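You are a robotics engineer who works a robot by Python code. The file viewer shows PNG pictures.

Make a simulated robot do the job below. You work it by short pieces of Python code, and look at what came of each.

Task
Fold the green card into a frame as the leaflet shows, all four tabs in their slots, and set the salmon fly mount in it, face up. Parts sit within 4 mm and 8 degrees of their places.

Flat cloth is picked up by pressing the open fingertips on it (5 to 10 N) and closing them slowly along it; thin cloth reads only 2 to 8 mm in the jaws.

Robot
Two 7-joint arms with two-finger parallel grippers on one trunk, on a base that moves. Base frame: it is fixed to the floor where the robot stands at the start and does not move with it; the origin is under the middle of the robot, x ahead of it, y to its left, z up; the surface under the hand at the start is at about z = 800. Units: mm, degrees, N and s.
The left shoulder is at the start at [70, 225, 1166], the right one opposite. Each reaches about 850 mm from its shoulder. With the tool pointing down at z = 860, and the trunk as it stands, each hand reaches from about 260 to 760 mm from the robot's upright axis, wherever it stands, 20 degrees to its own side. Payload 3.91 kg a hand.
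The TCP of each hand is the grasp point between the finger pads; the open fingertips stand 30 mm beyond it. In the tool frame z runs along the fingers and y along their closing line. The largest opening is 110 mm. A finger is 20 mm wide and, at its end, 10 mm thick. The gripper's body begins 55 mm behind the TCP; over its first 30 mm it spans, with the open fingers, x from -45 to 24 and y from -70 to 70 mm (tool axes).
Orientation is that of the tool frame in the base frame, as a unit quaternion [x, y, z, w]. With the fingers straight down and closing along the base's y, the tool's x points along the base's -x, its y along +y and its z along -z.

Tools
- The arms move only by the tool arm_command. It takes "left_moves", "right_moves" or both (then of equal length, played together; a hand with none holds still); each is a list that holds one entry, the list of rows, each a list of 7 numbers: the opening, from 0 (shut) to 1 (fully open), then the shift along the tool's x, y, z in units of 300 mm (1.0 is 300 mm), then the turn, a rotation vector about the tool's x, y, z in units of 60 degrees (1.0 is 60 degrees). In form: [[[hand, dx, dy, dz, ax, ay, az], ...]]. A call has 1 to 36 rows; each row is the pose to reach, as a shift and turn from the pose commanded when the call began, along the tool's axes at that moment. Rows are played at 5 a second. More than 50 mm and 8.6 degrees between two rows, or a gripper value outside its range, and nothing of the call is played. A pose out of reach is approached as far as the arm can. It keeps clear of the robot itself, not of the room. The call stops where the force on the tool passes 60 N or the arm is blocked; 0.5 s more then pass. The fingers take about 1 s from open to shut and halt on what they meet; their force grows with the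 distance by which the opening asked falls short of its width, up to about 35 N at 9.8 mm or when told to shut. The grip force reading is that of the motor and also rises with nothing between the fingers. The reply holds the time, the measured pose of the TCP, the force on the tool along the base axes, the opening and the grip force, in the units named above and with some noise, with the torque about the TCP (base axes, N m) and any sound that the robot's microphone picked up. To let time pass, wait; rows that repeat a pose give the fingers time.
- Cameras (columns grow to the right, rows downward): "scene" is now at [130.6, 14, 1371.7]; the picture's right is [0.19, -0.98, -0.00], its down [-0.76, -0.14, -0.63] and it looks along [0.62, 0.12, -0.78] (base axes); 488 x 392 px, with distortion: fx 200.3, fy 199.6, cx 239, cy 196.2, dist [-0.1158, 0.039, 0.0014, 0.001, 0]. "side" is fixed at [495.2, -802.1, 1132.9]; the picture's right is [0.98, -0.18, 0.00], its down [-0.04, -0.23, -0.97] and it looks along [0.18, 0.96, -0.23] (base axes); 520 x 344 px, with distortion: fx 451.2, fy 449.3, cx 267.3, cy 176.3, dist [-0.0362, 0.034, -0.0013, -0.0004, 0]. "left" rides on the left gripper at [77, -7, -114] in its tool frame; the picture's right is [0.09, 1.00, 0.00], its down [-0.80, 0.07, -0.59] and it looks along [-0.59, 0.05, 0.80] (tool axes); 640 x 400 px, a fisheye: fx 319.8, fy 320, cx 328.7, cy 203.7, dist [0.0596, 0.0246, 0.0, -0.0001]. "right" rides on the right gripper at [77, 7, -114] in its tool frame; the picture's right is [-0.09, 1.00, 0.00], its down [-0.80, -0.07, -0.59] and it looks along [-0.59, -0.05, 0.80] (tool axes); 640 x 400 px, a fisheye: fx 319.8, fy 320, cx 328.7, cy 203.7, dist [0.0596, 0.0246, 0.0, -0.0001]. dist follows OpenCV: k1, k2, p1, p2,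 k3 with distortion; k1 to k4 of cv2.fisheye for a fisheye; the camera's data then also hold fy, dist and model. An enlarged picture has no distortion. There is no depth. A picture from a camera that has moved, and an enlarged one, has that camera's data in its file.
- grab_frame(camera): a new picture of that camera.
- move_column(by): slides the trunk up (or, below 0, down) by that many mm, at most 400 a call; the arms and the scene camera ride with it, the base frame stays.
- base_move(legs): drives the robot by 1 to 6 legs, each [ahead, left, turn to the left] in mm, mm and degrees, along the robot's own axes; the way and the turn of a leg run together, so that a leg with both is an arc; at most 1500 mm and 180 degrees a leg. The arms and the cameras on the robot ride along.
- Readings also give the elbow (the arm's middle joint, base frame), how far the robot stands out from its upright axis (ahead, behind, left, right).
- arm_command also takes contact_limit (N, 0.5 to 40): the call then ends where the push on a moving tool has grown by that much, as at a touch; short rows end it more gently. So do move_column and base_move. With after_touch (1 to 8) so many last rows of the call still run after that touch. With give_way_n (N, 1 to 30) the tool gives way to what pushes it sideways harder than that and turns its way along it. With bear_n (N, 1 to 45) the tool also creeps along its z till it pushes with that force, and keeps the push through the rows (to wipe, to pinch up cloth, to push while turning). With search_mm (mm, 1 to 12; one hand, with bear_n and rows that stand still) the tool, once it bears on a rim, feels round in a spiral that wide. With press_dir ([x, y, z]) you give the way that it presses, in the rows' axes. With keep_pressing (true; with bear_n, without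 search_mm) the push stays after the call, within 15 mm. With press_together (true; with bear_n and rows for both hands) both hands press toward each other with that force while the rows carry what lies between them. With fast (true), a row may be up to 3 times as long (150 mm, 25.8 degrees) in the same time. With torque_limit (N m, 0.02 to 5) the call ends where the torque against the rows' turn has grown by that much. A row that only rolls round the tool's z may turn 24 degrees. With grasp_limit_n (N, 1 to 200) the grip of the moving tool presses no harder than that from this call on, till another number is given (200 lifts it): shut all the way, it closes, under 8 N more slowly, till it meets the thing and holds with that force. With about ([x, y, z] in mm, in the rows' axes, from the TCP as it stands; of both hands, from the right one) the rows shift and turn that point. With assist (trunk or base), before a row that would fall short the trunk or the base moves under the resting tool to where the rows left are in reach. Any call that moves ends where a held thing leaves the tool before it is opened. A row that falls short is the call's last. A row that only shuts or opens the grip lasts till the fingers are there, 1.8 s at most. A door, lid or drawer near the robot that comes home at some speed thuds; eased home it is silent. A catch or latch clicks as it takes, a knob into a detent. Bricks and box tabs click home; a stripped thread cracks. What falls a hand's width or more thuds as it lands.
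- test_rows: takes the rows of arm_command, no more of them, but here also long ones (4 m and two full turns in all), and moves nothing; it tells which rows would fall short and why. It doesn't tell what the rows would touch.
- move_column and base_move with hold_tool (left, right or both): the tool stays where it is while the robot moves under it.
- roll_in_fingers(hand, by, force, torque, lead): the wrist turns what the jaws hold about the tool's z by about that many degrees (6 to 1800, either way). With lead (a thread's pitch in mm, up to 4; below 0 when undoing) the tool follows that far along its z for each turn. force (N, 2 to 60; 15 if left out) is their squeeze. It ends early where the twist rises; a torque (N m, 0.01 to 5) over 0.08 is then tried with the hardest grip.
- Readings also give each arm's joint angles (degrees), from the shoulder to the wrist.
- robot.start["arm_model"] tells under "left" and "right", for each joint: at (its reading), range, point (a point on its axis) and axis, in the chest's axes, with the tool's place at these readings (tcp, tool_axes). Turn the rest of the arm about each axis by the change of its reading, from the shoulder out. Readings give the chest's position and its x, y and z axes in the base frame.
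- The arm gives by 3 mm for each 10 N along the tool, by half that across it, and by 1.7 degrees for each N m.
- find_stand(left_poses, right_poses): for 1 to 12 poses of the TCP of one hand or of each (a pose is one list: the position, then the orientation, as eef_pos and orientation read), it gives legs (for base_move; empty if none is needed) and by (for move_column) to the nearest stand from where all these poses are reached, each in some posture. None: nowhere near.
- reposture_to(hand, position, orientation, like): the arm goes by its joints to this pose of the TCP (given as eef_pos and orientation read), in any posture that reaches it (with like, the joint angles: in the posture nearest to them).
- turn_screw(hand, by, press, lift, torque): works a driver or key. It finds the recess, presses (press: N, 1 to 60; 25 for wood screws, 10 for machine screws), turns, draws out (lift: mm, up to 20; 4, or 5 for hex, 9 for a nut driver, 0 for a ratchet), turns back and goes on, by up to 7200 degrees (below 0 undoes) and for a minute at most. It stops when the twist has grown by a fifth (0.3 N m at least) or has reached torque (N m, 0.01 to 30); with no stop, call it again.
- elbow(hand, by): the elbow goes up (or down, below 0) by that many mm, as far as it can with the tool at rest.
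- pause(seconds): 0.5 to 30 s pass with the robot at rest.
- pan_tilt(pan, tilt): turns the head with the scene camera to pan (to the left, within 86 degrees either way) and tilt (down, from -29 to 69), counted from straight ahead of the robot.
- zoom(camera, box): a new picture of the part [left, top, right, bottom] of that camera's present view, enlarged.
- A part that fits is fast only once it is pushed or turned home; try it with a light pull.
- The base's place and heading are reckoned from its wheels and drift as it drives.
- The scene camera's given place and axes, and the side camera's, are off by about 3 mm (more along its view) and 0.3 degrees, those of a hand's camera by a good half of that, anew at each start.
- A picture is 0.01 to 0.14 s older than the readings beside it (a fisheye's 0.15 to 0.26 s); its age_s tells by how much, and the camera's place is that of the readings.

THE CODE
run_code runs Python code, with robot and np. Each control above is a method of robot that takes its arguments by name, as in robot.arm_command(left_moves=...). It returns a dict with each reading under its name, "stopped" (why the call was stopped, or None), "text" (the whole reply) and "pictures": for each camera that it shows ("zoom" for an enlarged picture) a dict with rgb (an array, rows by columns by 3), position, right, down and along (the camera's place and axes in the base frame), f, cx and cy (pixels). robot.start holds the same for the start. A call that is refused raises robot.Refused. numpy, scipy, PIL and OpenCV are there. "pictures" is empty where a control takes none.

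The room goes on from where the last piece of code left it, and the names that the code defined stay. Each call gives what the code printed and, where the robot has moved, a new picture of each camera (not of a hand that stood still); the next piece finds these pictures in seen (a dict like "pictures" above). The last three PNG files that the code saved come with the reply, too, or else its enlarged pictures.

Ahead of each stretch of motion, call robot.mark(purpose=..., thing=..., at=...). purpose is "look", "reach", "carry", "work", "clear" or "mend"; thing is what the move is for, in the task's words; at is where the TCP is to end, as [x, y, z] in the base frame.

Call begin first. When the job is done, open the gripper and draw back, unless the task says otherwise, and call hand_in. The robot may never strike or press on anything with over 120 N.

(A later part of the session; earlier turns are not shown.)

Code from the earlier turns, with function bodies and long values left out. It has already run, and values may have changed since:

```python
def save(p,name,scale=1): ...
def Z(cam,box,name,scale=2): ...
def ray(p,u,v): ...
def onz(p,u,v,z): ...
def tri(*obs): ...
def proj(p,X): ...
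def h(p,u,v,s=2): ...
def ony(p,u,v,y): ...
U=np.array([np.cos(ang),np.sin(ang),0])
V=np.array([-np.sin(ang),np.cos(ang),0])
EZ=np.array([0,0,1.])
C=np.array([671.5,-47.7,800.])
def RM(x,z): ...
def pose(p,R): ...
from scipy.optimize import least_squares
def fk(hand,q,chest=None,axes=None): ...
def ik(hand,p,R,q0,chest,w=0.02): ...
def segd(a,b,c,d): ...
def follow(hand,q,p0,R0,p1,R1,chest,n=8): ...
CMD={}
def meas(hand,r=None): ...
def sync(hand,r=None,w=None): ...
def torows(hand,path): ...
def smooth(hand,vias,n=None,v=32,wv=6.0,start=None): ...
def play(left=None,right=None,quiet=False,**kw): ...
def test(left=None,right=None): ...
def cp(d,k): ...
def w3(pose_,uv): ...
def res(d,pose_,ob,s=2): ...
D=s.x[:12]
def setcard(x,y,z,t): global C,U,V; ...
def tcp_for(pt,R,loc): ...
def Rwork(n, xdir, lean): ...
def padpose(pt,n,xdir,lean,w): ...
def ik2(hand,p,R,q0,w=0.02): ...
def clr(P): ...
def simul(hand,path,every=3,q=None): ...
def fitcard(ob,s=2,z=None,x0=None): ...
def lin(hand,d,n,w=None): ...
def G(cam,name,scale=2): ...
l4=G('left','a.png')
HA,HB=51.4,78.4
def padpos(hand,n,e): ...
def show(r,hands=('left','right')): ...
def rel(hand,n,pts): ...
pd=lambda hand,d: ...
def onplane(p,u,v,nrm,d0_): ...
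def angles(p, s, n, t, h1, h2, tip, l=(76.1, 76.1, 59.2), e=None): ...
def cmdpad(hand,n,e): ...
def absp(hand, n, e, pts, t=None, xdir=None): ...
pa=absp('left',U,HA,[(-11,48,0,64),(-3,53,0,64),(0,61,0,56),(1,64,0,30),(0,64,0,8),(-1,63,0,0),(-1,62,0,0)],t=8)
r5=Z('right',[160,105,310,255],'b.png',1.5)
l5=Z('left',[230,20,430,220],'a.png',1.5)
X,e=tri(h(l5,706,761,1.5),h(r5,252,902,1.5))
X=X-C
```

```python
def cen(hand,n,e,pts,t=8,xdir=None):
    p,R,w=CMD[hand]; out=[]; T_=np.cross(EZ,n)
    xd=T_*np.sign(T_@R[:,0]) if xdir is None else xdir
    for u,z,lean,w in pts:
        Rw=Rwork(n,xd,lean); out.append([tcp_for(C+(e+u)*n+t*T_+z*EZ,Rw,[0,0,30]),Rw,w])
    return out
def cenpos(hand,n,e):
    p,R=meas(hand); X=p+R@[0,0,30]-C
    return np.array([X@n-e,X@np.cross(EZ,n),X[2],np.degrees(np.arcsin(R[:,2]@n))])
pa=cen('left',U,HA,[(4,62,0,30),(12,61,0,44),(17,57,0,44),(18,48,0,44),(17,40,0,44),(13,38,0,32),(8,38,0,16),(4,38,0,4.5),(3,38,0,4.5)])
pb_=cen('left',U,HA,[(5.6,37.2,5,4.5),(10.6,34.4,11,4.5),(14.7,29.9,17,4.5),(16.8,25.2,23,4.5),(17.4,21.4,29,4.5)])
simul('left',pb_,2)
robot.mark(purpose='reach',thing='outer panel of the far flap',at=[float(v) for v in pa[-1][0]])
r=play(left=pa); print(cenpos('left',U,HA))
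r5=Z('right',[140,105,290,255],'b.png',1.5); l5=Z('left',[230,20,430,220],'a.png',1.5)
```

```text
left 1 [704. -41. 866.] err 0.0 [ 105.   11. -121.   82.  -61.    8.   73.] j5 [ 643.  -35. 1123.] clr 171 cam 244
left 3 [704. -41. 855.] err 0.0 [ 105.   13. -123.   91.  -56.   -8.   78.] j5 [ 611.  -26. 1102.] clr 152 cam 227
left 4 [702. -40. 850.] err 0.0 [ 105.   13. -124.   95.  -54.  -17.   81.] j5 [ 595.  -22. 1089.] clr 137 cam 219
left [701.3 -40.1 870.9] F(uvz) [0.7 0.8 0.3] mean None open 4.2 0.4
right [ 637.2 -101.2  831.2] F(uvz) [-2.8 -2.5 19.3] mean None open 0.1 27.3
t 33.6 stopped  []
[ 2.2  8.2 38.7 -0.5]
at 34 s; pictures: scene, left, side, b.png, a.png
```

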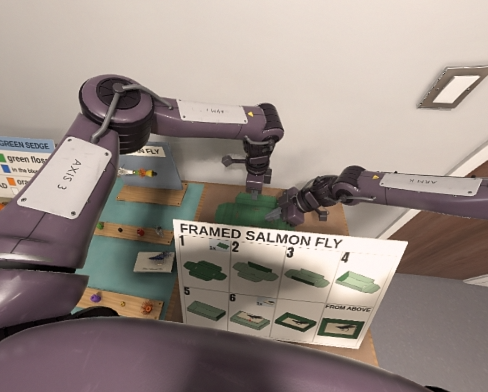

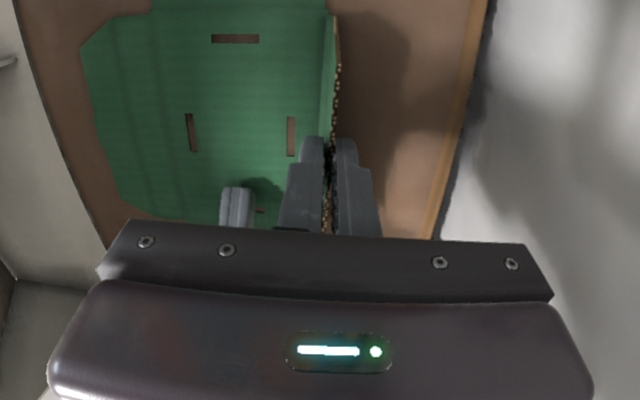

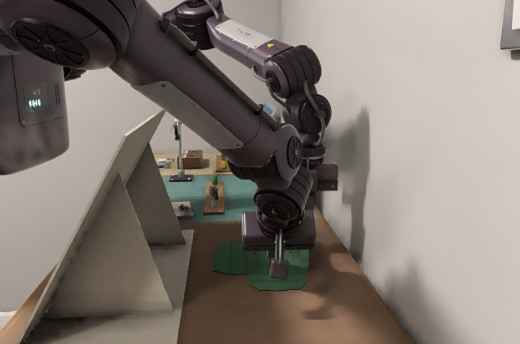

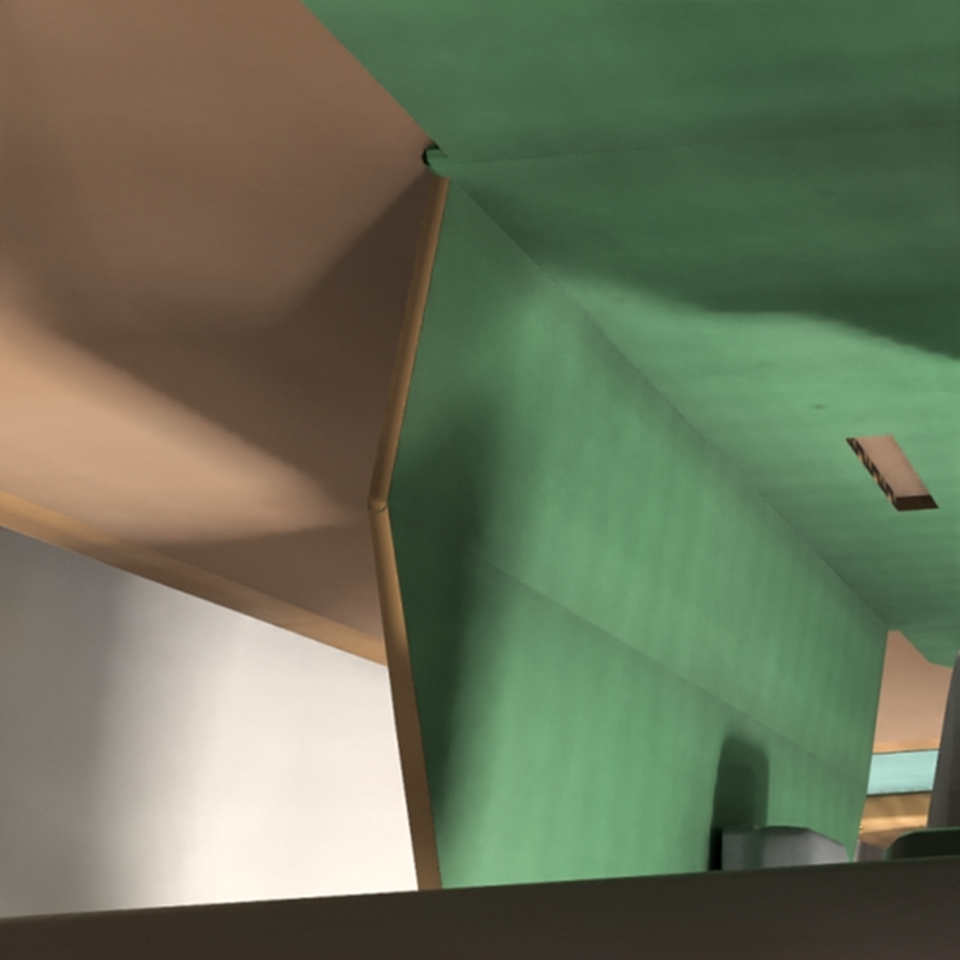

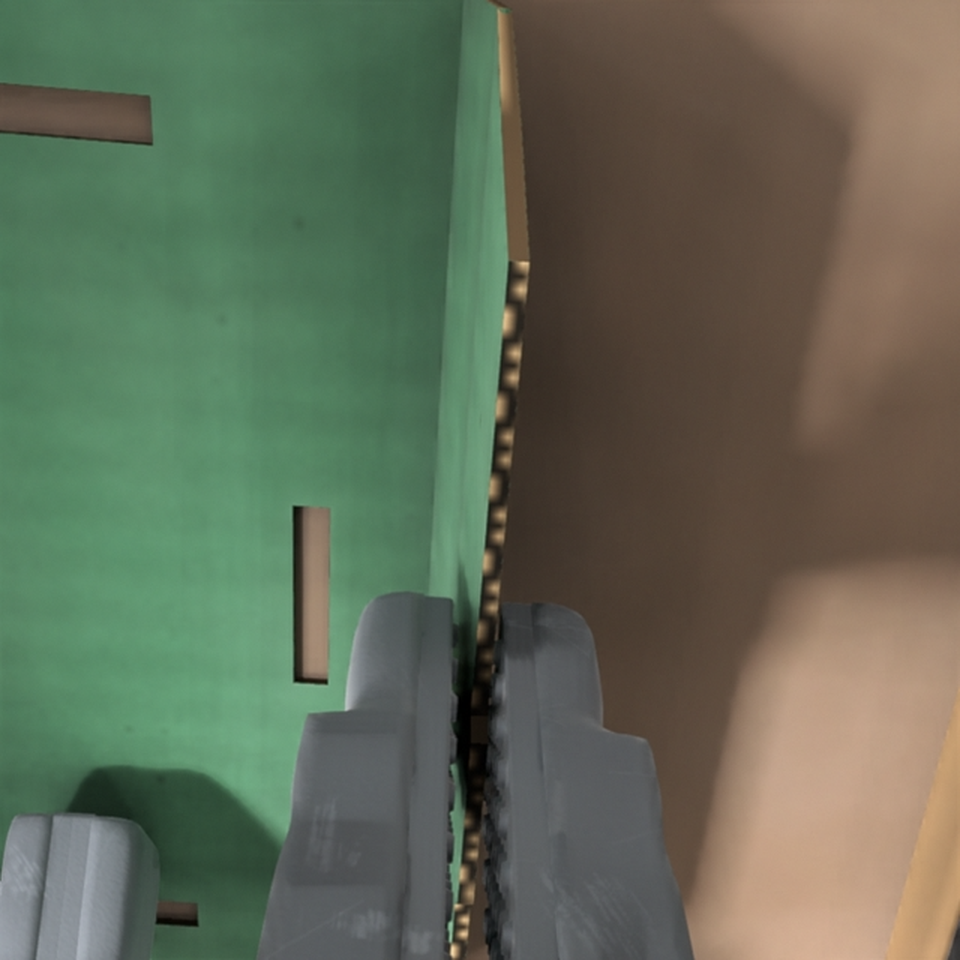

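```python
angles(r5,1.5,U,-V,(451,180),(387,507),(441,888),l=(76.1,76.1,59.5))
robot.mark(purpose='work',thing='outer crease of the far flap',at=[float(v) for v in pb_[-1][0]])
r=play(left=pb_); print(cenpos('left',U,HA), r['left_ft_torque'])
r5=Z('right',[140,105,290,255],'b.png',1.5); l5=Z('left',[230,0,450,220],'a.png',1.5)
```

```text
pts [array([-0.7,  0.8]), array([ 3., 26.]), array([ 5.7, 51.7])] L 25.5 25.8 th1 81.7 th2 2.5
left [701.2 -40.1 853.6] F(uvz) [-0.6  0.8  2.9] mean None open 4.6 3.3
right [ 637.  -101.5  831.6] F(uvz) [-3.2 -1.8 20.8] mean None open 0.1 27.1
t 34.9 stopped  []
[16.7  8.1 25.  28.5] [0.01, 0.05, 0.04]
at 35 s; pictures: scene, left, side, b.png, a.png
```

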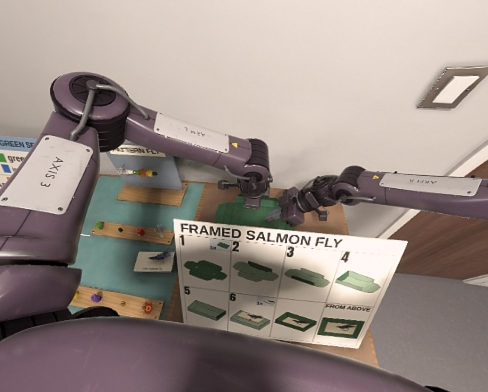

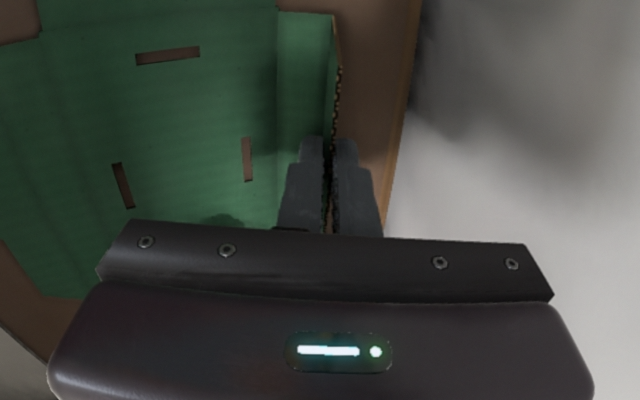

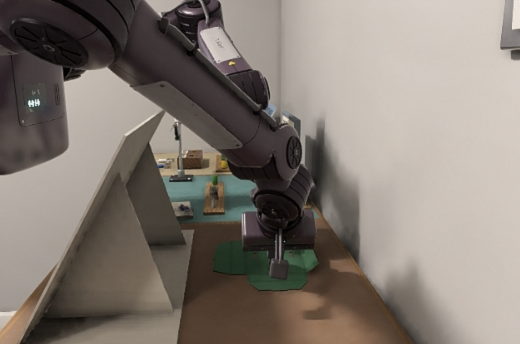

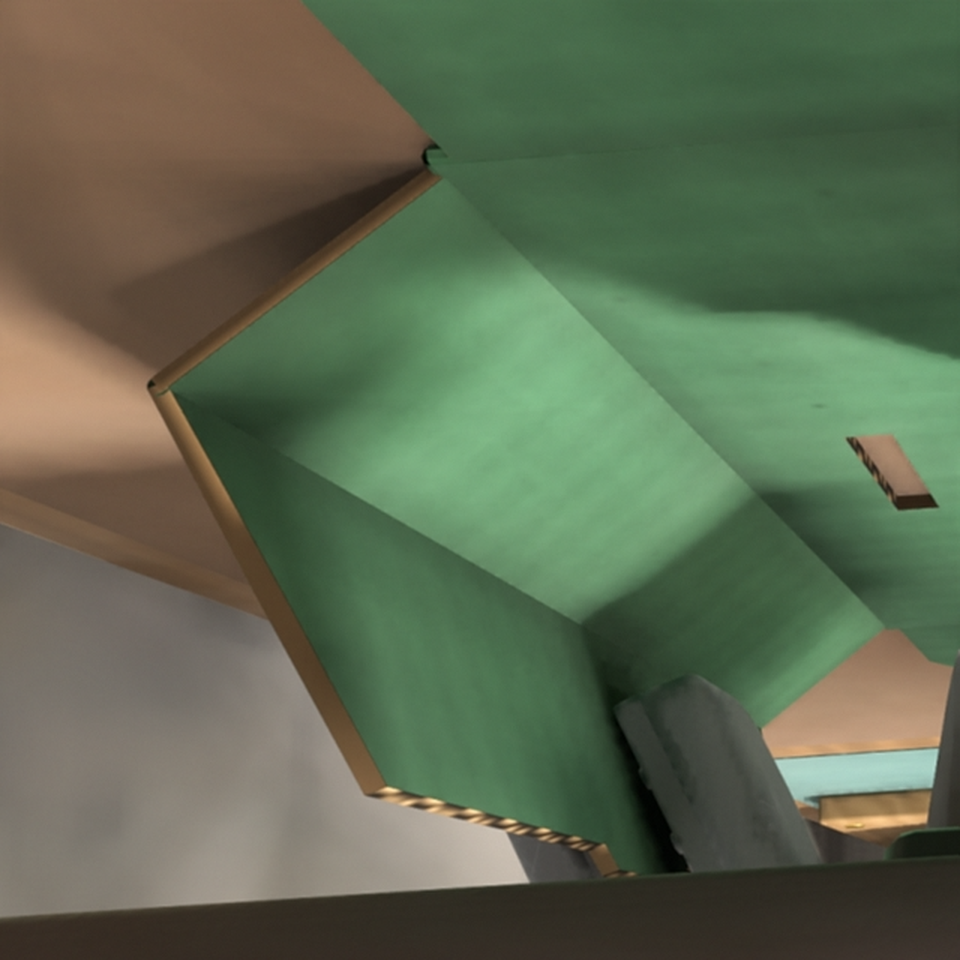

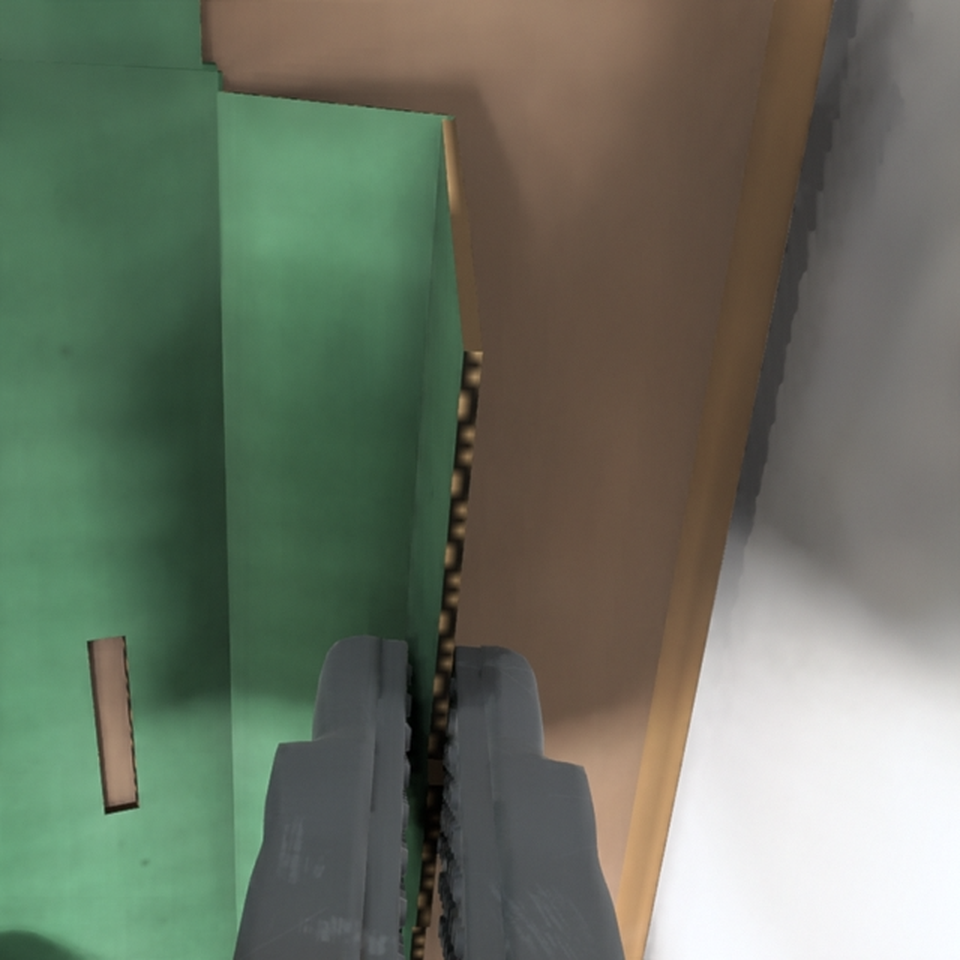

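```python
angles(r5,1.5,U,-V,(441,177),(171,390),(385,786))
pa=cen('left',U,HA,[(16.8,27,21.5,5),(16.5,33,14,5),(17,41,7,5),(17.5,50,2,5),(18,56,0,5),(18,57,0,0),(18,56,0,0)])
for q in pa[:5]: q[2]=4.5
robot.mark(purpose='reach',thing='top edge of the far flap',at=[float(v) for v in pa[-1][0]])
r=play(left=pa); print(cenpos('left',U,HA))
r5=Z('right',[140,105,290,255],'b.png',1.5); l5=Z('left',[230,0,450,220],'a.png',1.5); s5=Z('side',[285,205,365,278],'c.png')
```

```text
pts [array([0.1, 0.6]), array([19.6, 16.2]), array([10.6, 43.7])] L 25.0 29.0 th1 38.6 th2 69.4
left [717.6 -41.7 887. ] F(uvz) [-0.2  0.7  0.3] mean None open 4.0 0.2
right [ 638.7 -100.8  830.4] F(uvz) [-0.2 -1.7 19.6] mean None open 0.1 27.6
t 36.3 stopped stopped in row 5 (left hand): the held thing left the tool; the commanded pose is now the  []
[18.8  8.8 54.8  0. ]
at 36 s; pictures: scene, left, side, b.png, a.png, c.png
```

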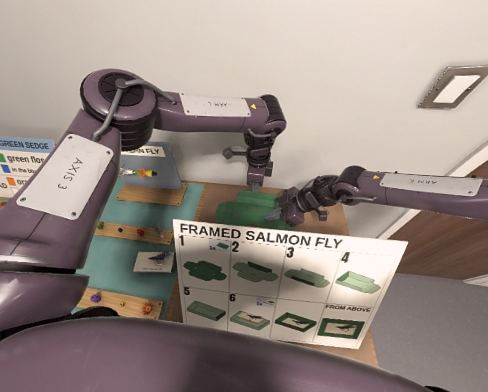

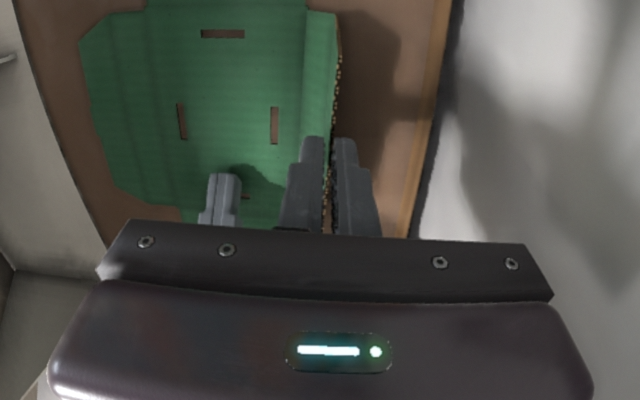

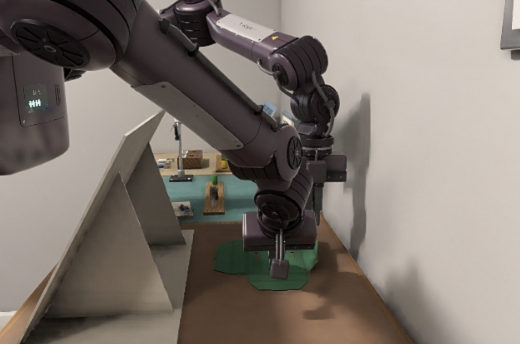

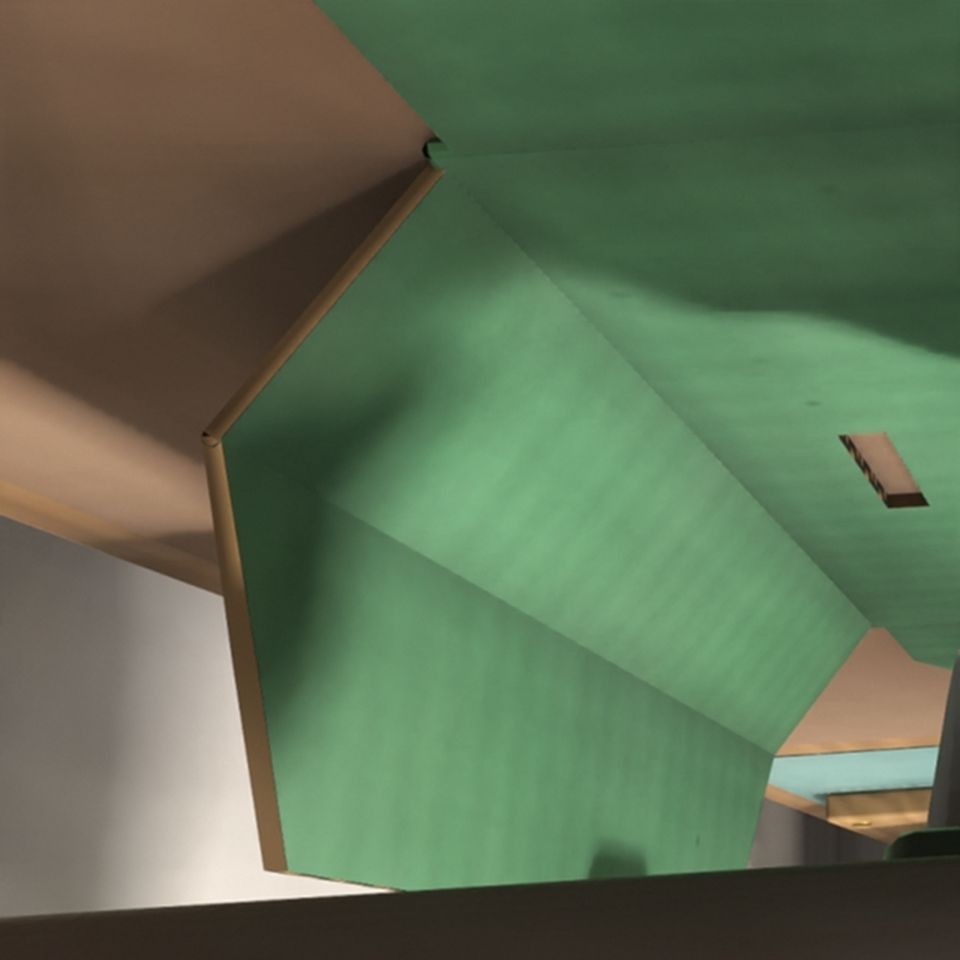

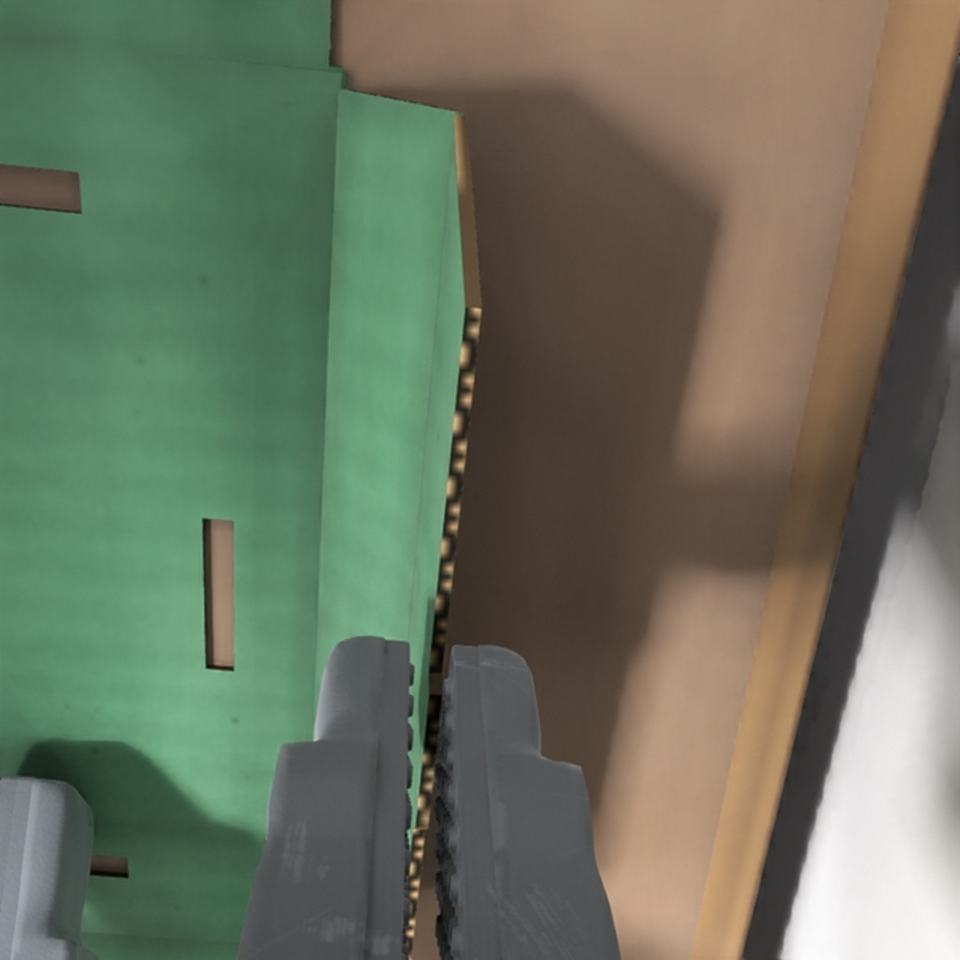

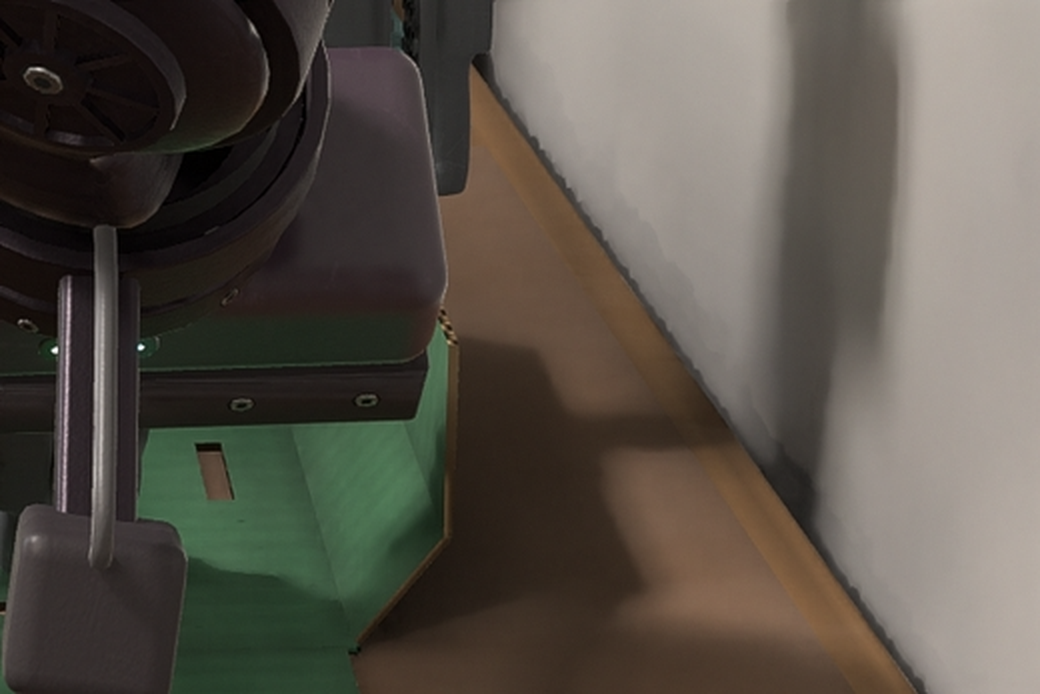

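```python
from scipy.ndimage import map_coordinates, gaussian_filter
def edges(flat,slots):
    E=[]
    for sd in flat:
        P=[cp(D,(sd,k,s)) for k,s in [('cr2',-1),('tip',-1),('tip',1),('cr2',1)]]; P=[np.array(q) for q in P]; c=np.mean(P,0)
        tm=(P[1]+P[2])/2; tv=(P[2]-P[1])/np.linalg.norm(P[2]-P[1]); nn=tm/np.linalg.norm(tm)
        for a,b in [(P[0],P[1]),(P[1],tm-tv*16),(tm+tv*16,P[2]),(P[2],P[3]),(P[0]-nn*22,P[0]),(P[3]-nn*22,P[3])]: E.append((a,b,c,1))
    for sd in slots:
        P=[np.array(cp(D,(sd,k,s))) for k,s in [('so',-1),('so',1),('si',1),('si',-1)]]; c=np.mean(P,0)
        for i in range(4): E.append((P[i],P[(i+1)%4],c,-1))
    S=[]
    for a,b,c,sg in E:
        L=np.linalg.norm(b-a); t=(b-a)/L; n=np.array([t[1],-t[0]]); n*=np.sign(n@(a-c))*sg
        for f in np.linspace(.15,.85,max(2,int(L/3))): S.append((a+(b-a)*f,t,n))
    return S
def autofit(p,flat,slots,z=None,x0=None,name=None):
    im=p['rgb'].astype(float); g=gaussian_filter((im[...,1]-im[...,0])/(im[...,1]+im[...,0]+10),.6)
    x=np.array(x0 if x0 is not None else [C[0],C[1],C[2],np.degrees(np.arctan2(U[1],U[0]))],float); S=edges(flat,slots)
    for rad in (12,5,3):
        obs=[]
        for q,t,n in S:
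            a,b,c=proj(p,[w3(x,q),w3(x,q+t),w3(x,q+n)]); tt=(b-a)/np.linalg.norm(b-a); nn=np.array([tt[1],-tt[0]]); nn*=np.sign(nn@(c-a))
            if not(4<a[0]<im.shape[1]-5 and 4<a[1]<im.shape[0]-5): continue
            s_=np.arange(-rad,rad+.01,.25); pp=a+s_[:,None]*nn; v=map_coordinates(g,[pp[:,1],pp[:,0]],order=1,mode='nearest')
            gg=map_coordinates(im[...,1]-im[...,0],[pp[:,1],pp[:,0]],order=1,mode='nearest')
            d=gg[:-6]-gg[6:]; i=int(np.argmax(d))
            if v[:i+2].max()>.1 and v[i+4:].min()<.02 and d[i]>8: obs.append((q,pp[i+3],nn))
        Q=[o[0] for o in obs]; A=np.array([o[1] for o in obs]); N=np.array([o[2] for o in obs])
        f=lambda x:np.r_[((proj(p,[w3(x,q) for q in Q])-A)*N).sum(1),0 if z is None else (x[2]-z)*300]
        s=least_squares(f,x,loss='soft_l1',f_scale=.5); x=s.x
    print('autofit',x.round(2).tolist(),'n',len(obs),'med %.2f'%np.median(abs(s.fun)))
    return x
l6=G('left','a.png'); r6=robot.grab_frame(camera='right')['pictures']['right']
autofit(l4,'FNLR','FNLR'); x=autofit(l6,'NL','FNL'); autofit(r6,'NR','FNR')
setcard(x[0],x[1],802,x[3])
angles(r5,1.5,U,-V,(445,171),(221,444),(287,870)); print(cenpos('left',U,HA))
```

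```text
autofit [646.68, -40.69, 801.74, -7.91] n 149 med 0.23
autofit [646.91, -41.3, 802.67, -8.04] n 129 med 0.24
autofit [648.29, -41.37, 802.21, -7.99] n 160 med 0.26
pts [array([0.7, 0.5]), array([16.2, 20.8]), array([18.7, 49.6])] L 25.5 29.0 th1 52.7 th2 32.2
[18.7  9.5 55.   0. ]
at 36 s; pictures: a.png
```

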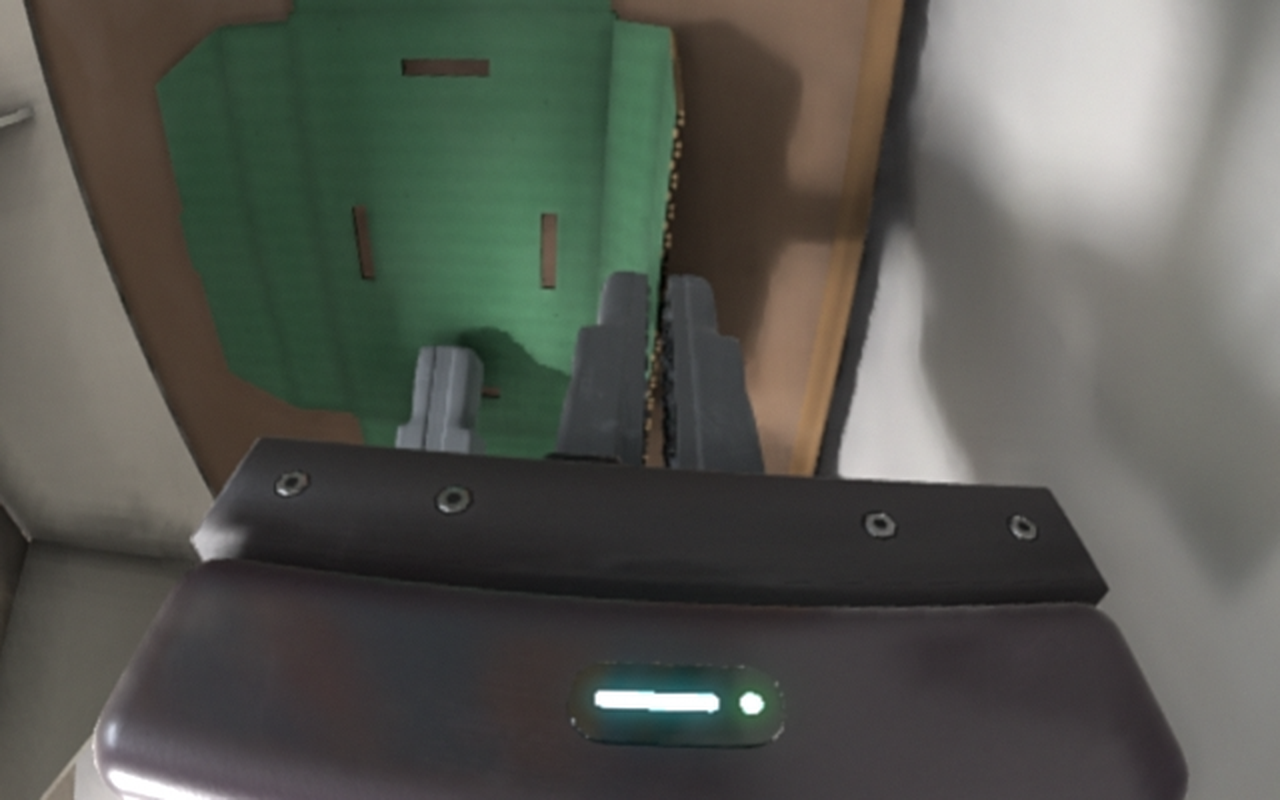

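```python
pa=cen('left',U,HA,[(19.5,55,0,0),(19.5,55,0,0),(19.5,54,0,0),(19,51.5,0,0),(17,49,0,0),(12,48.5,0,0),(5,48,0,0),(-3,46.5,0,0),(-12,43,0,0),(-20,36,0,0),(-26,27,0,0)],t=8)
robot.mark(purpose='work',thing='far flap of the green card',at=[float(v) for v in pa[-1][0]])
r=play(left=pa); print(cenpos('left',U,HA))
r5=Z('right',[170,100,320,250],'b.png',1.5); l5=Z('left',[250,0,470,220],'a.png',1.5)
```

```text
left [672.4 -37.3 860.7] F(uvz) [-1.   1.4  2.5] mean None open 0.1 27.4
right [ 638.7 -100.8  830.4] F(uvz) [-0.8 -1.7 20.1] mean None open 0.1 27.2
t 38.9 stopped  []
[-26.8   7.6  28.7  -0.1]
at 39 s; pictures: scene, left, side, b.png, a.png
```

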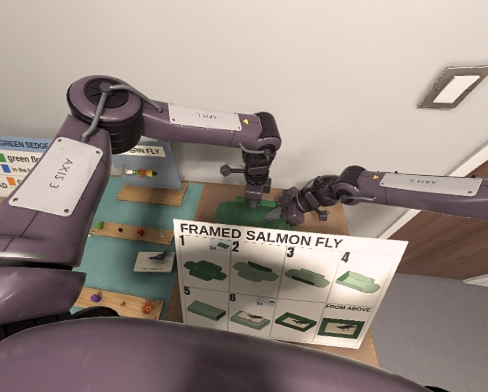

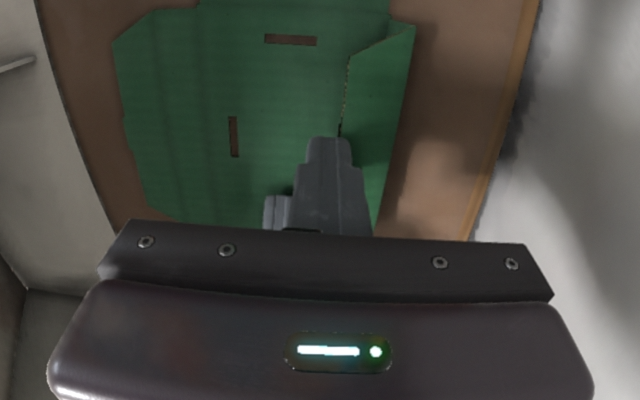

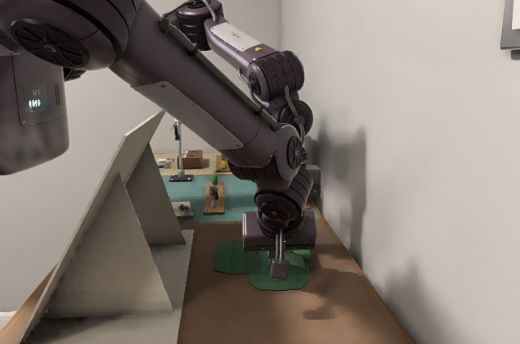

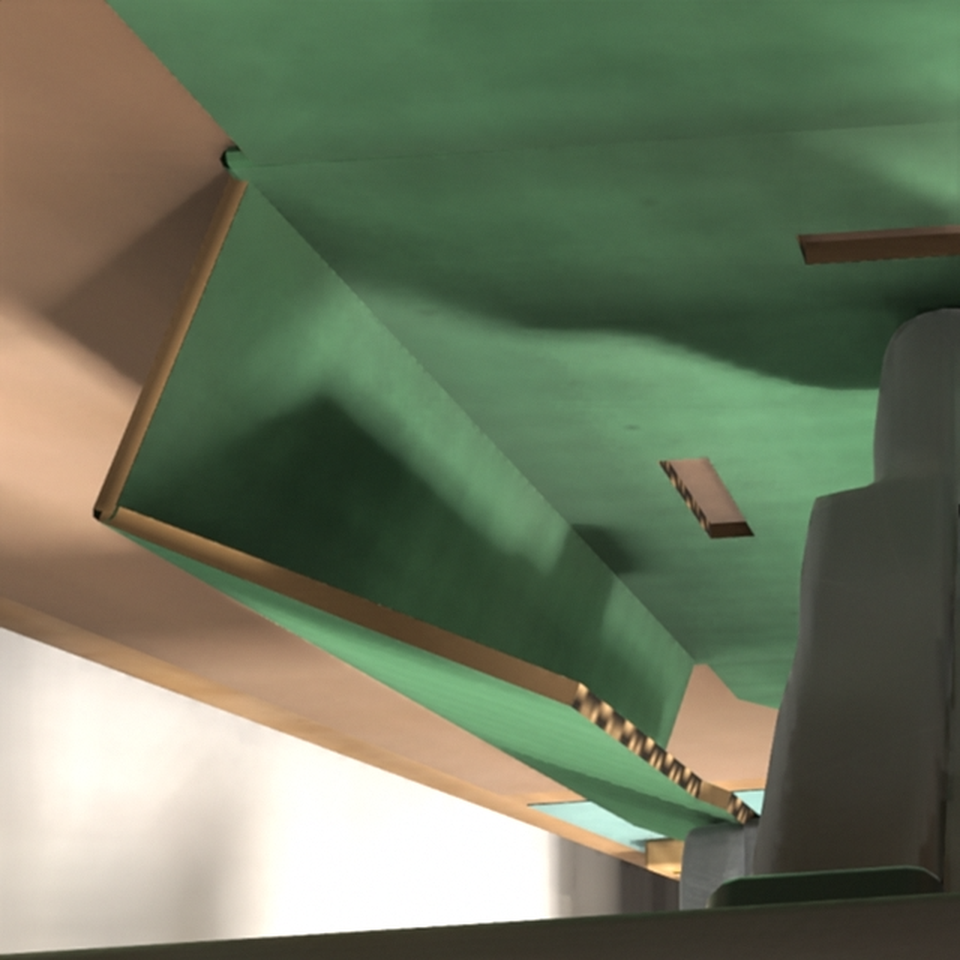

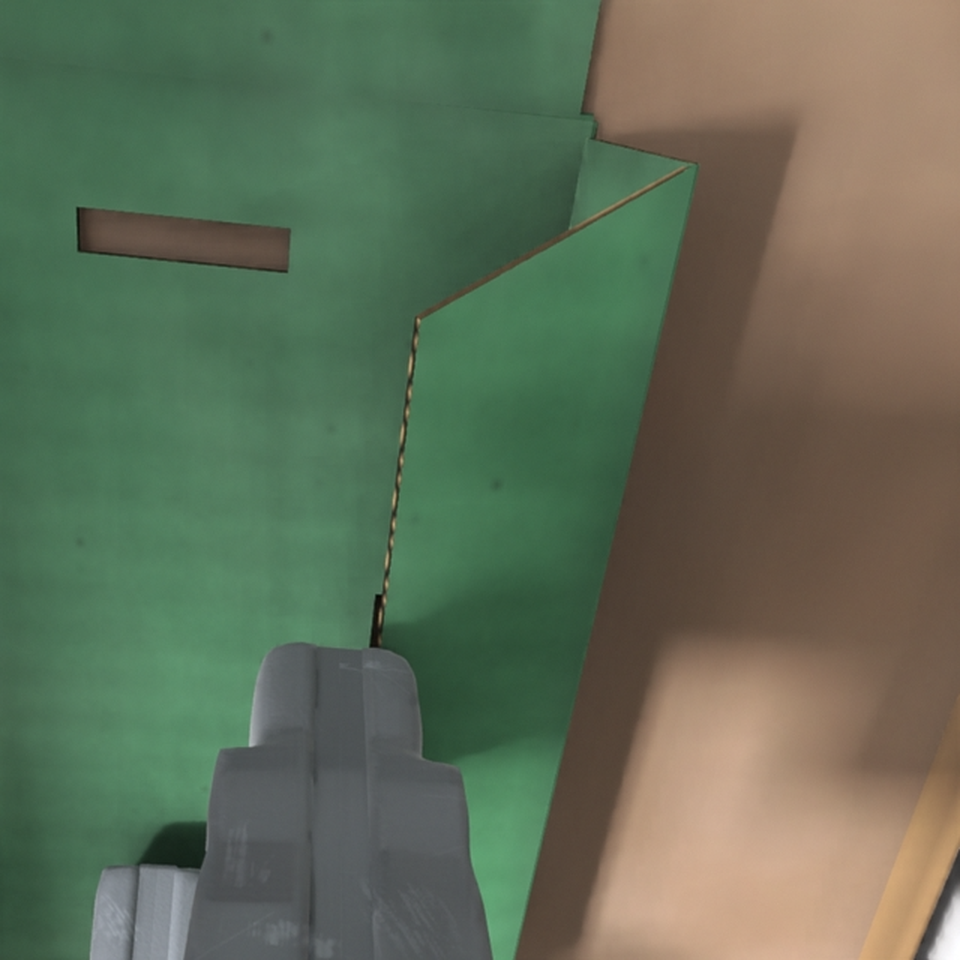

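```python
angles(r5,1.5,U,-V,(239,178),(107,513),(577,694))
X=onplane(*h(r5,731,802,1.5),-V,C@(-V)+11.2)-C; print('tab',X@U-HA,X[2])
for uv,l in [((660,462),13.9),((707,458),13.9)]:
    X=onplane(*h(r5,*uv,1.5),-V,C@(-V)+l)-C; print('slot',X@U-HA,X[2])
X=onz(*h(l5,382,640,1.5),C[2]+27.5)-C; print('edge by left cam',X@U-HA,X@V)
X=onz(*h(l5,596,122,1.5),C[2]-1)-C; print('hinge outer by left cam',X@U-HA,X@V)
for uv in [(256,680),(418,680),(340,648)]:
    X=onz(*h(l5,*uv,1.5),C[2]+(28.7 if uv[1]<660 else 34))-C; print('finger',X@U-HA,X@V)
```

```text
pts [array([1.1, 0.1]), array([ 9.1, 24.3]), array([-18.4,  34.9])] L 25.4 29.4 th1 71.7 th2 87.3
tab -20.929552051363004 36.05243388264455
slot -14.650145209995763 0.7893402429989465
slot -19.51860789579908 0.6614897725057745
edge by left cam -21.936038878611235 20.263196463718035
hinge outer by left cam -1.2099927955186942 78.1224560366479
finger -38.0037183771509 16.153861568739693
finger -17.212990038280722 18.090999660412844
finger -27.40276009469814 19.164112864288033
at 39 s; pictures: none, as the robot has not moved
```

```python
for uv in [(700,828),(682,850)]:
    X=onplane(*h(r5,*uv,1.5),-V,C@(-V)+2.4)-C; print('finger',X@U-HA,X[2])
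X=r5['position']-C; print('cam',X@U,X@V,X[2],r5['age_s'])
r5=Z('right',[170,100,320,250],'b.png',1.5); s5=Z('side',[275,215,345,278],'c.png'); c5=Z('scene',[215,175,295,235],'a.png')
```

```text
finger -15.99722118619885 37.22416787431689
finger -14.07935676244825 39.430405597805134
cam -3.1735921583973887 -192.93442614542258 64.79999999999995 0.251
at 39 s; pictures: b.png, c.png, a.png
```

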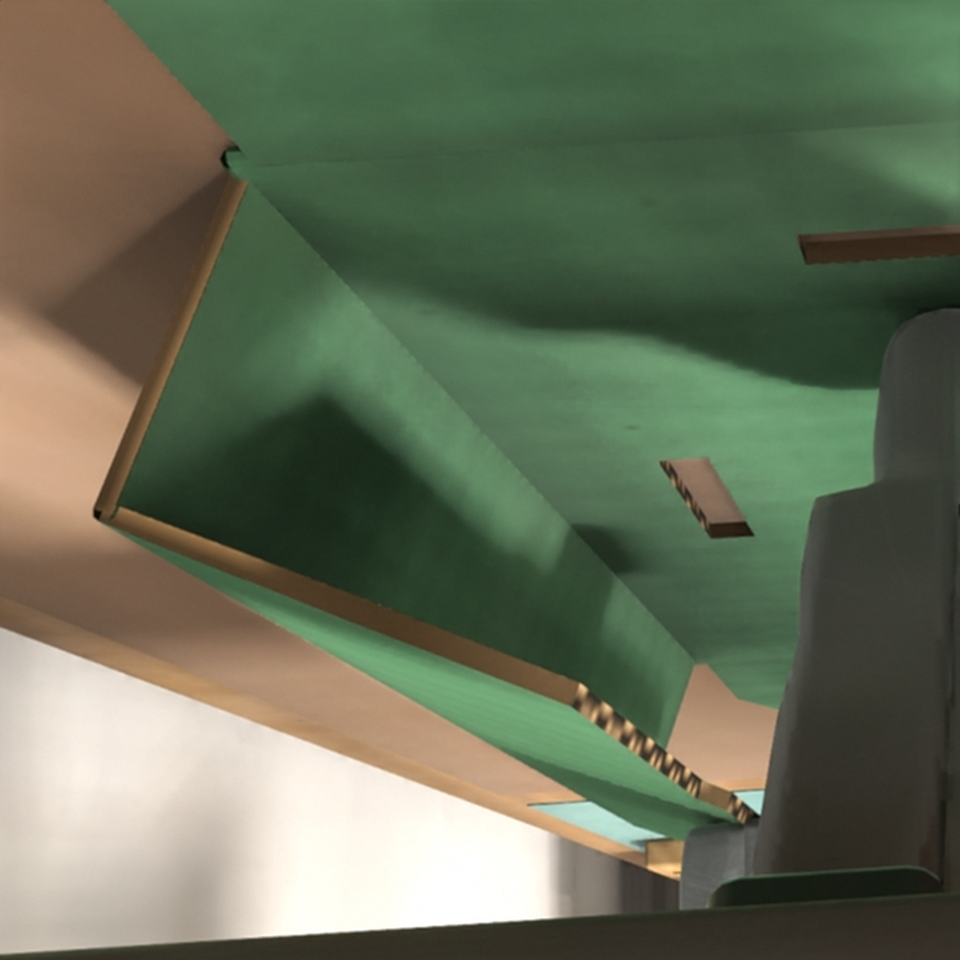

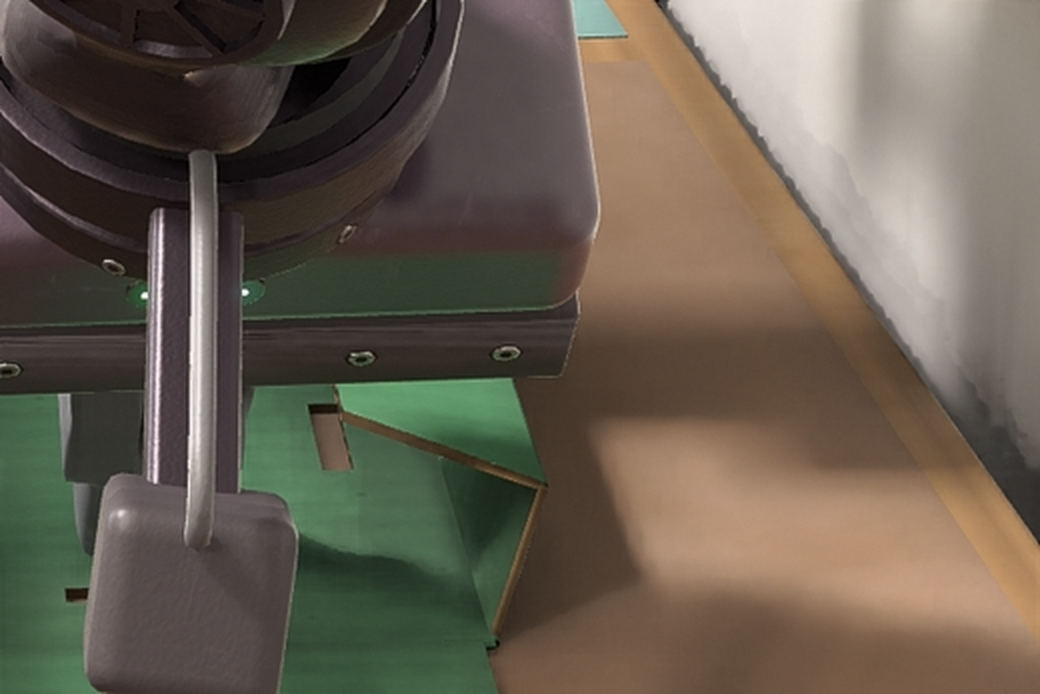

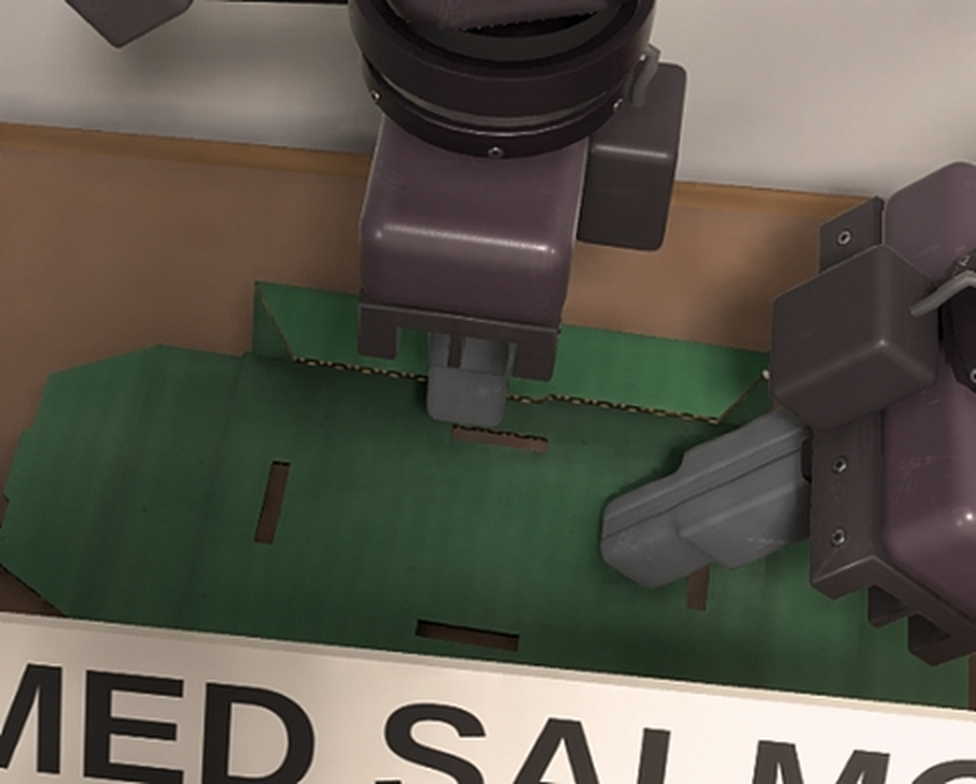

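```python
s6=robot.grab_frame(camera='side')['pictures']['side']
xs=autofit(Z('side',[205,215,345,305],'a.png'),'NR','N',z=802,x0=[645,-49,802,-8]); SOFF=C-np.array([xs[0],xs[1],802]); print(SOFF)
def sfix(p):
    q=dict(p); q['position']=np.array(p['position'])+SOFF; return q
angles(sfix(s5),2,U,-V,(496,640),(541,487),(342,416))
```

```text
autofit [647.27, -47.76, 802.0, -8.11] n 131 med 0.25
[-0.4  6.5  0. ]
pts [array([-0. , -1.5]), array([ 6.3, 23.6]), array([-22.4,  28.5])] L 25.9 29.2 th1 75.8 th2 94.5
at 39 s; pictures: a.png
```

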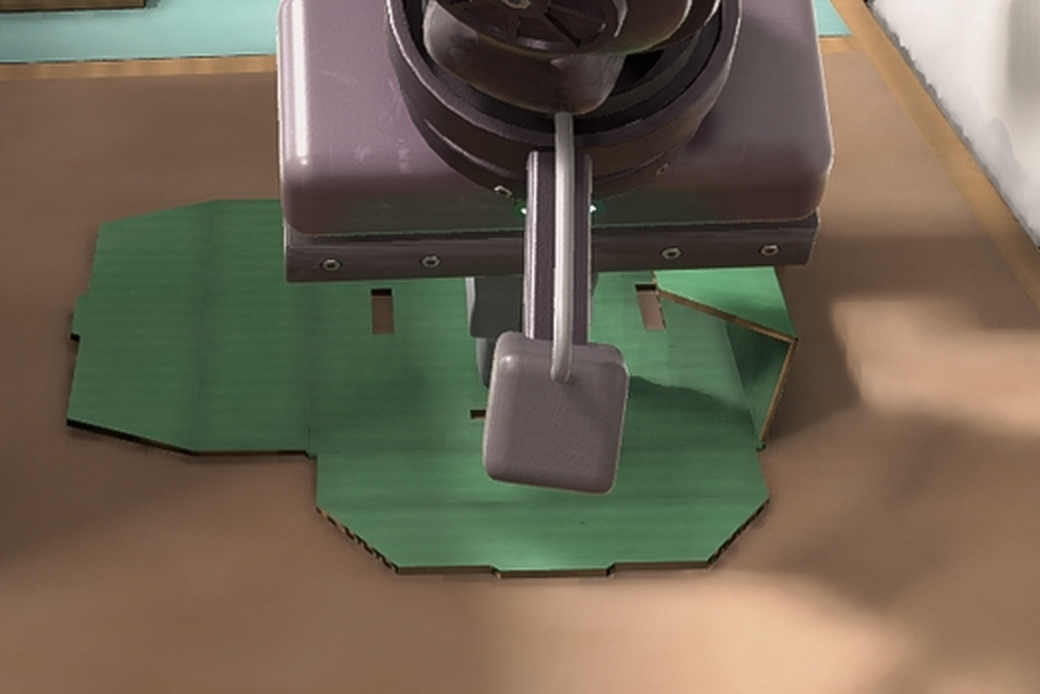

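```python
pa=cen('left',U,HA,[(-29.3,22,0,0),(-31.3,15.3,0,0),(-31.3,9.7,0,0),(-29.8,6,0,0),(-29.2,5.3,0,0)],t=8)
robot.mark(purpose='work',thing='far tab into its slot',at=[float(v) for v in pa[-1][0]])
r=play(left=pa); print(cenpos('left',U,HA))
r5=Z('right',[180,100,320,220],'b.png',1.5); l5=Z('left',[250,0,470,220],'a.png',1.5); s5=Z('side',[275,225,335,278],'c.png')
```

```text
left [666.9 -37.8 837.7] F(uvz) [-0.2  1.6  3.9] mean None open 0.1 27.3
right [ 638.7 -100.8  830.4] F(uvz) [-0.4 -2.  21. ] mean None open 0.1 27.8
t 40.3 stopped  []
[-32.1   6.3   5.7  -0.1]
at 40 s; pictures: scene, left, side, b.png, a.png, c.png
```

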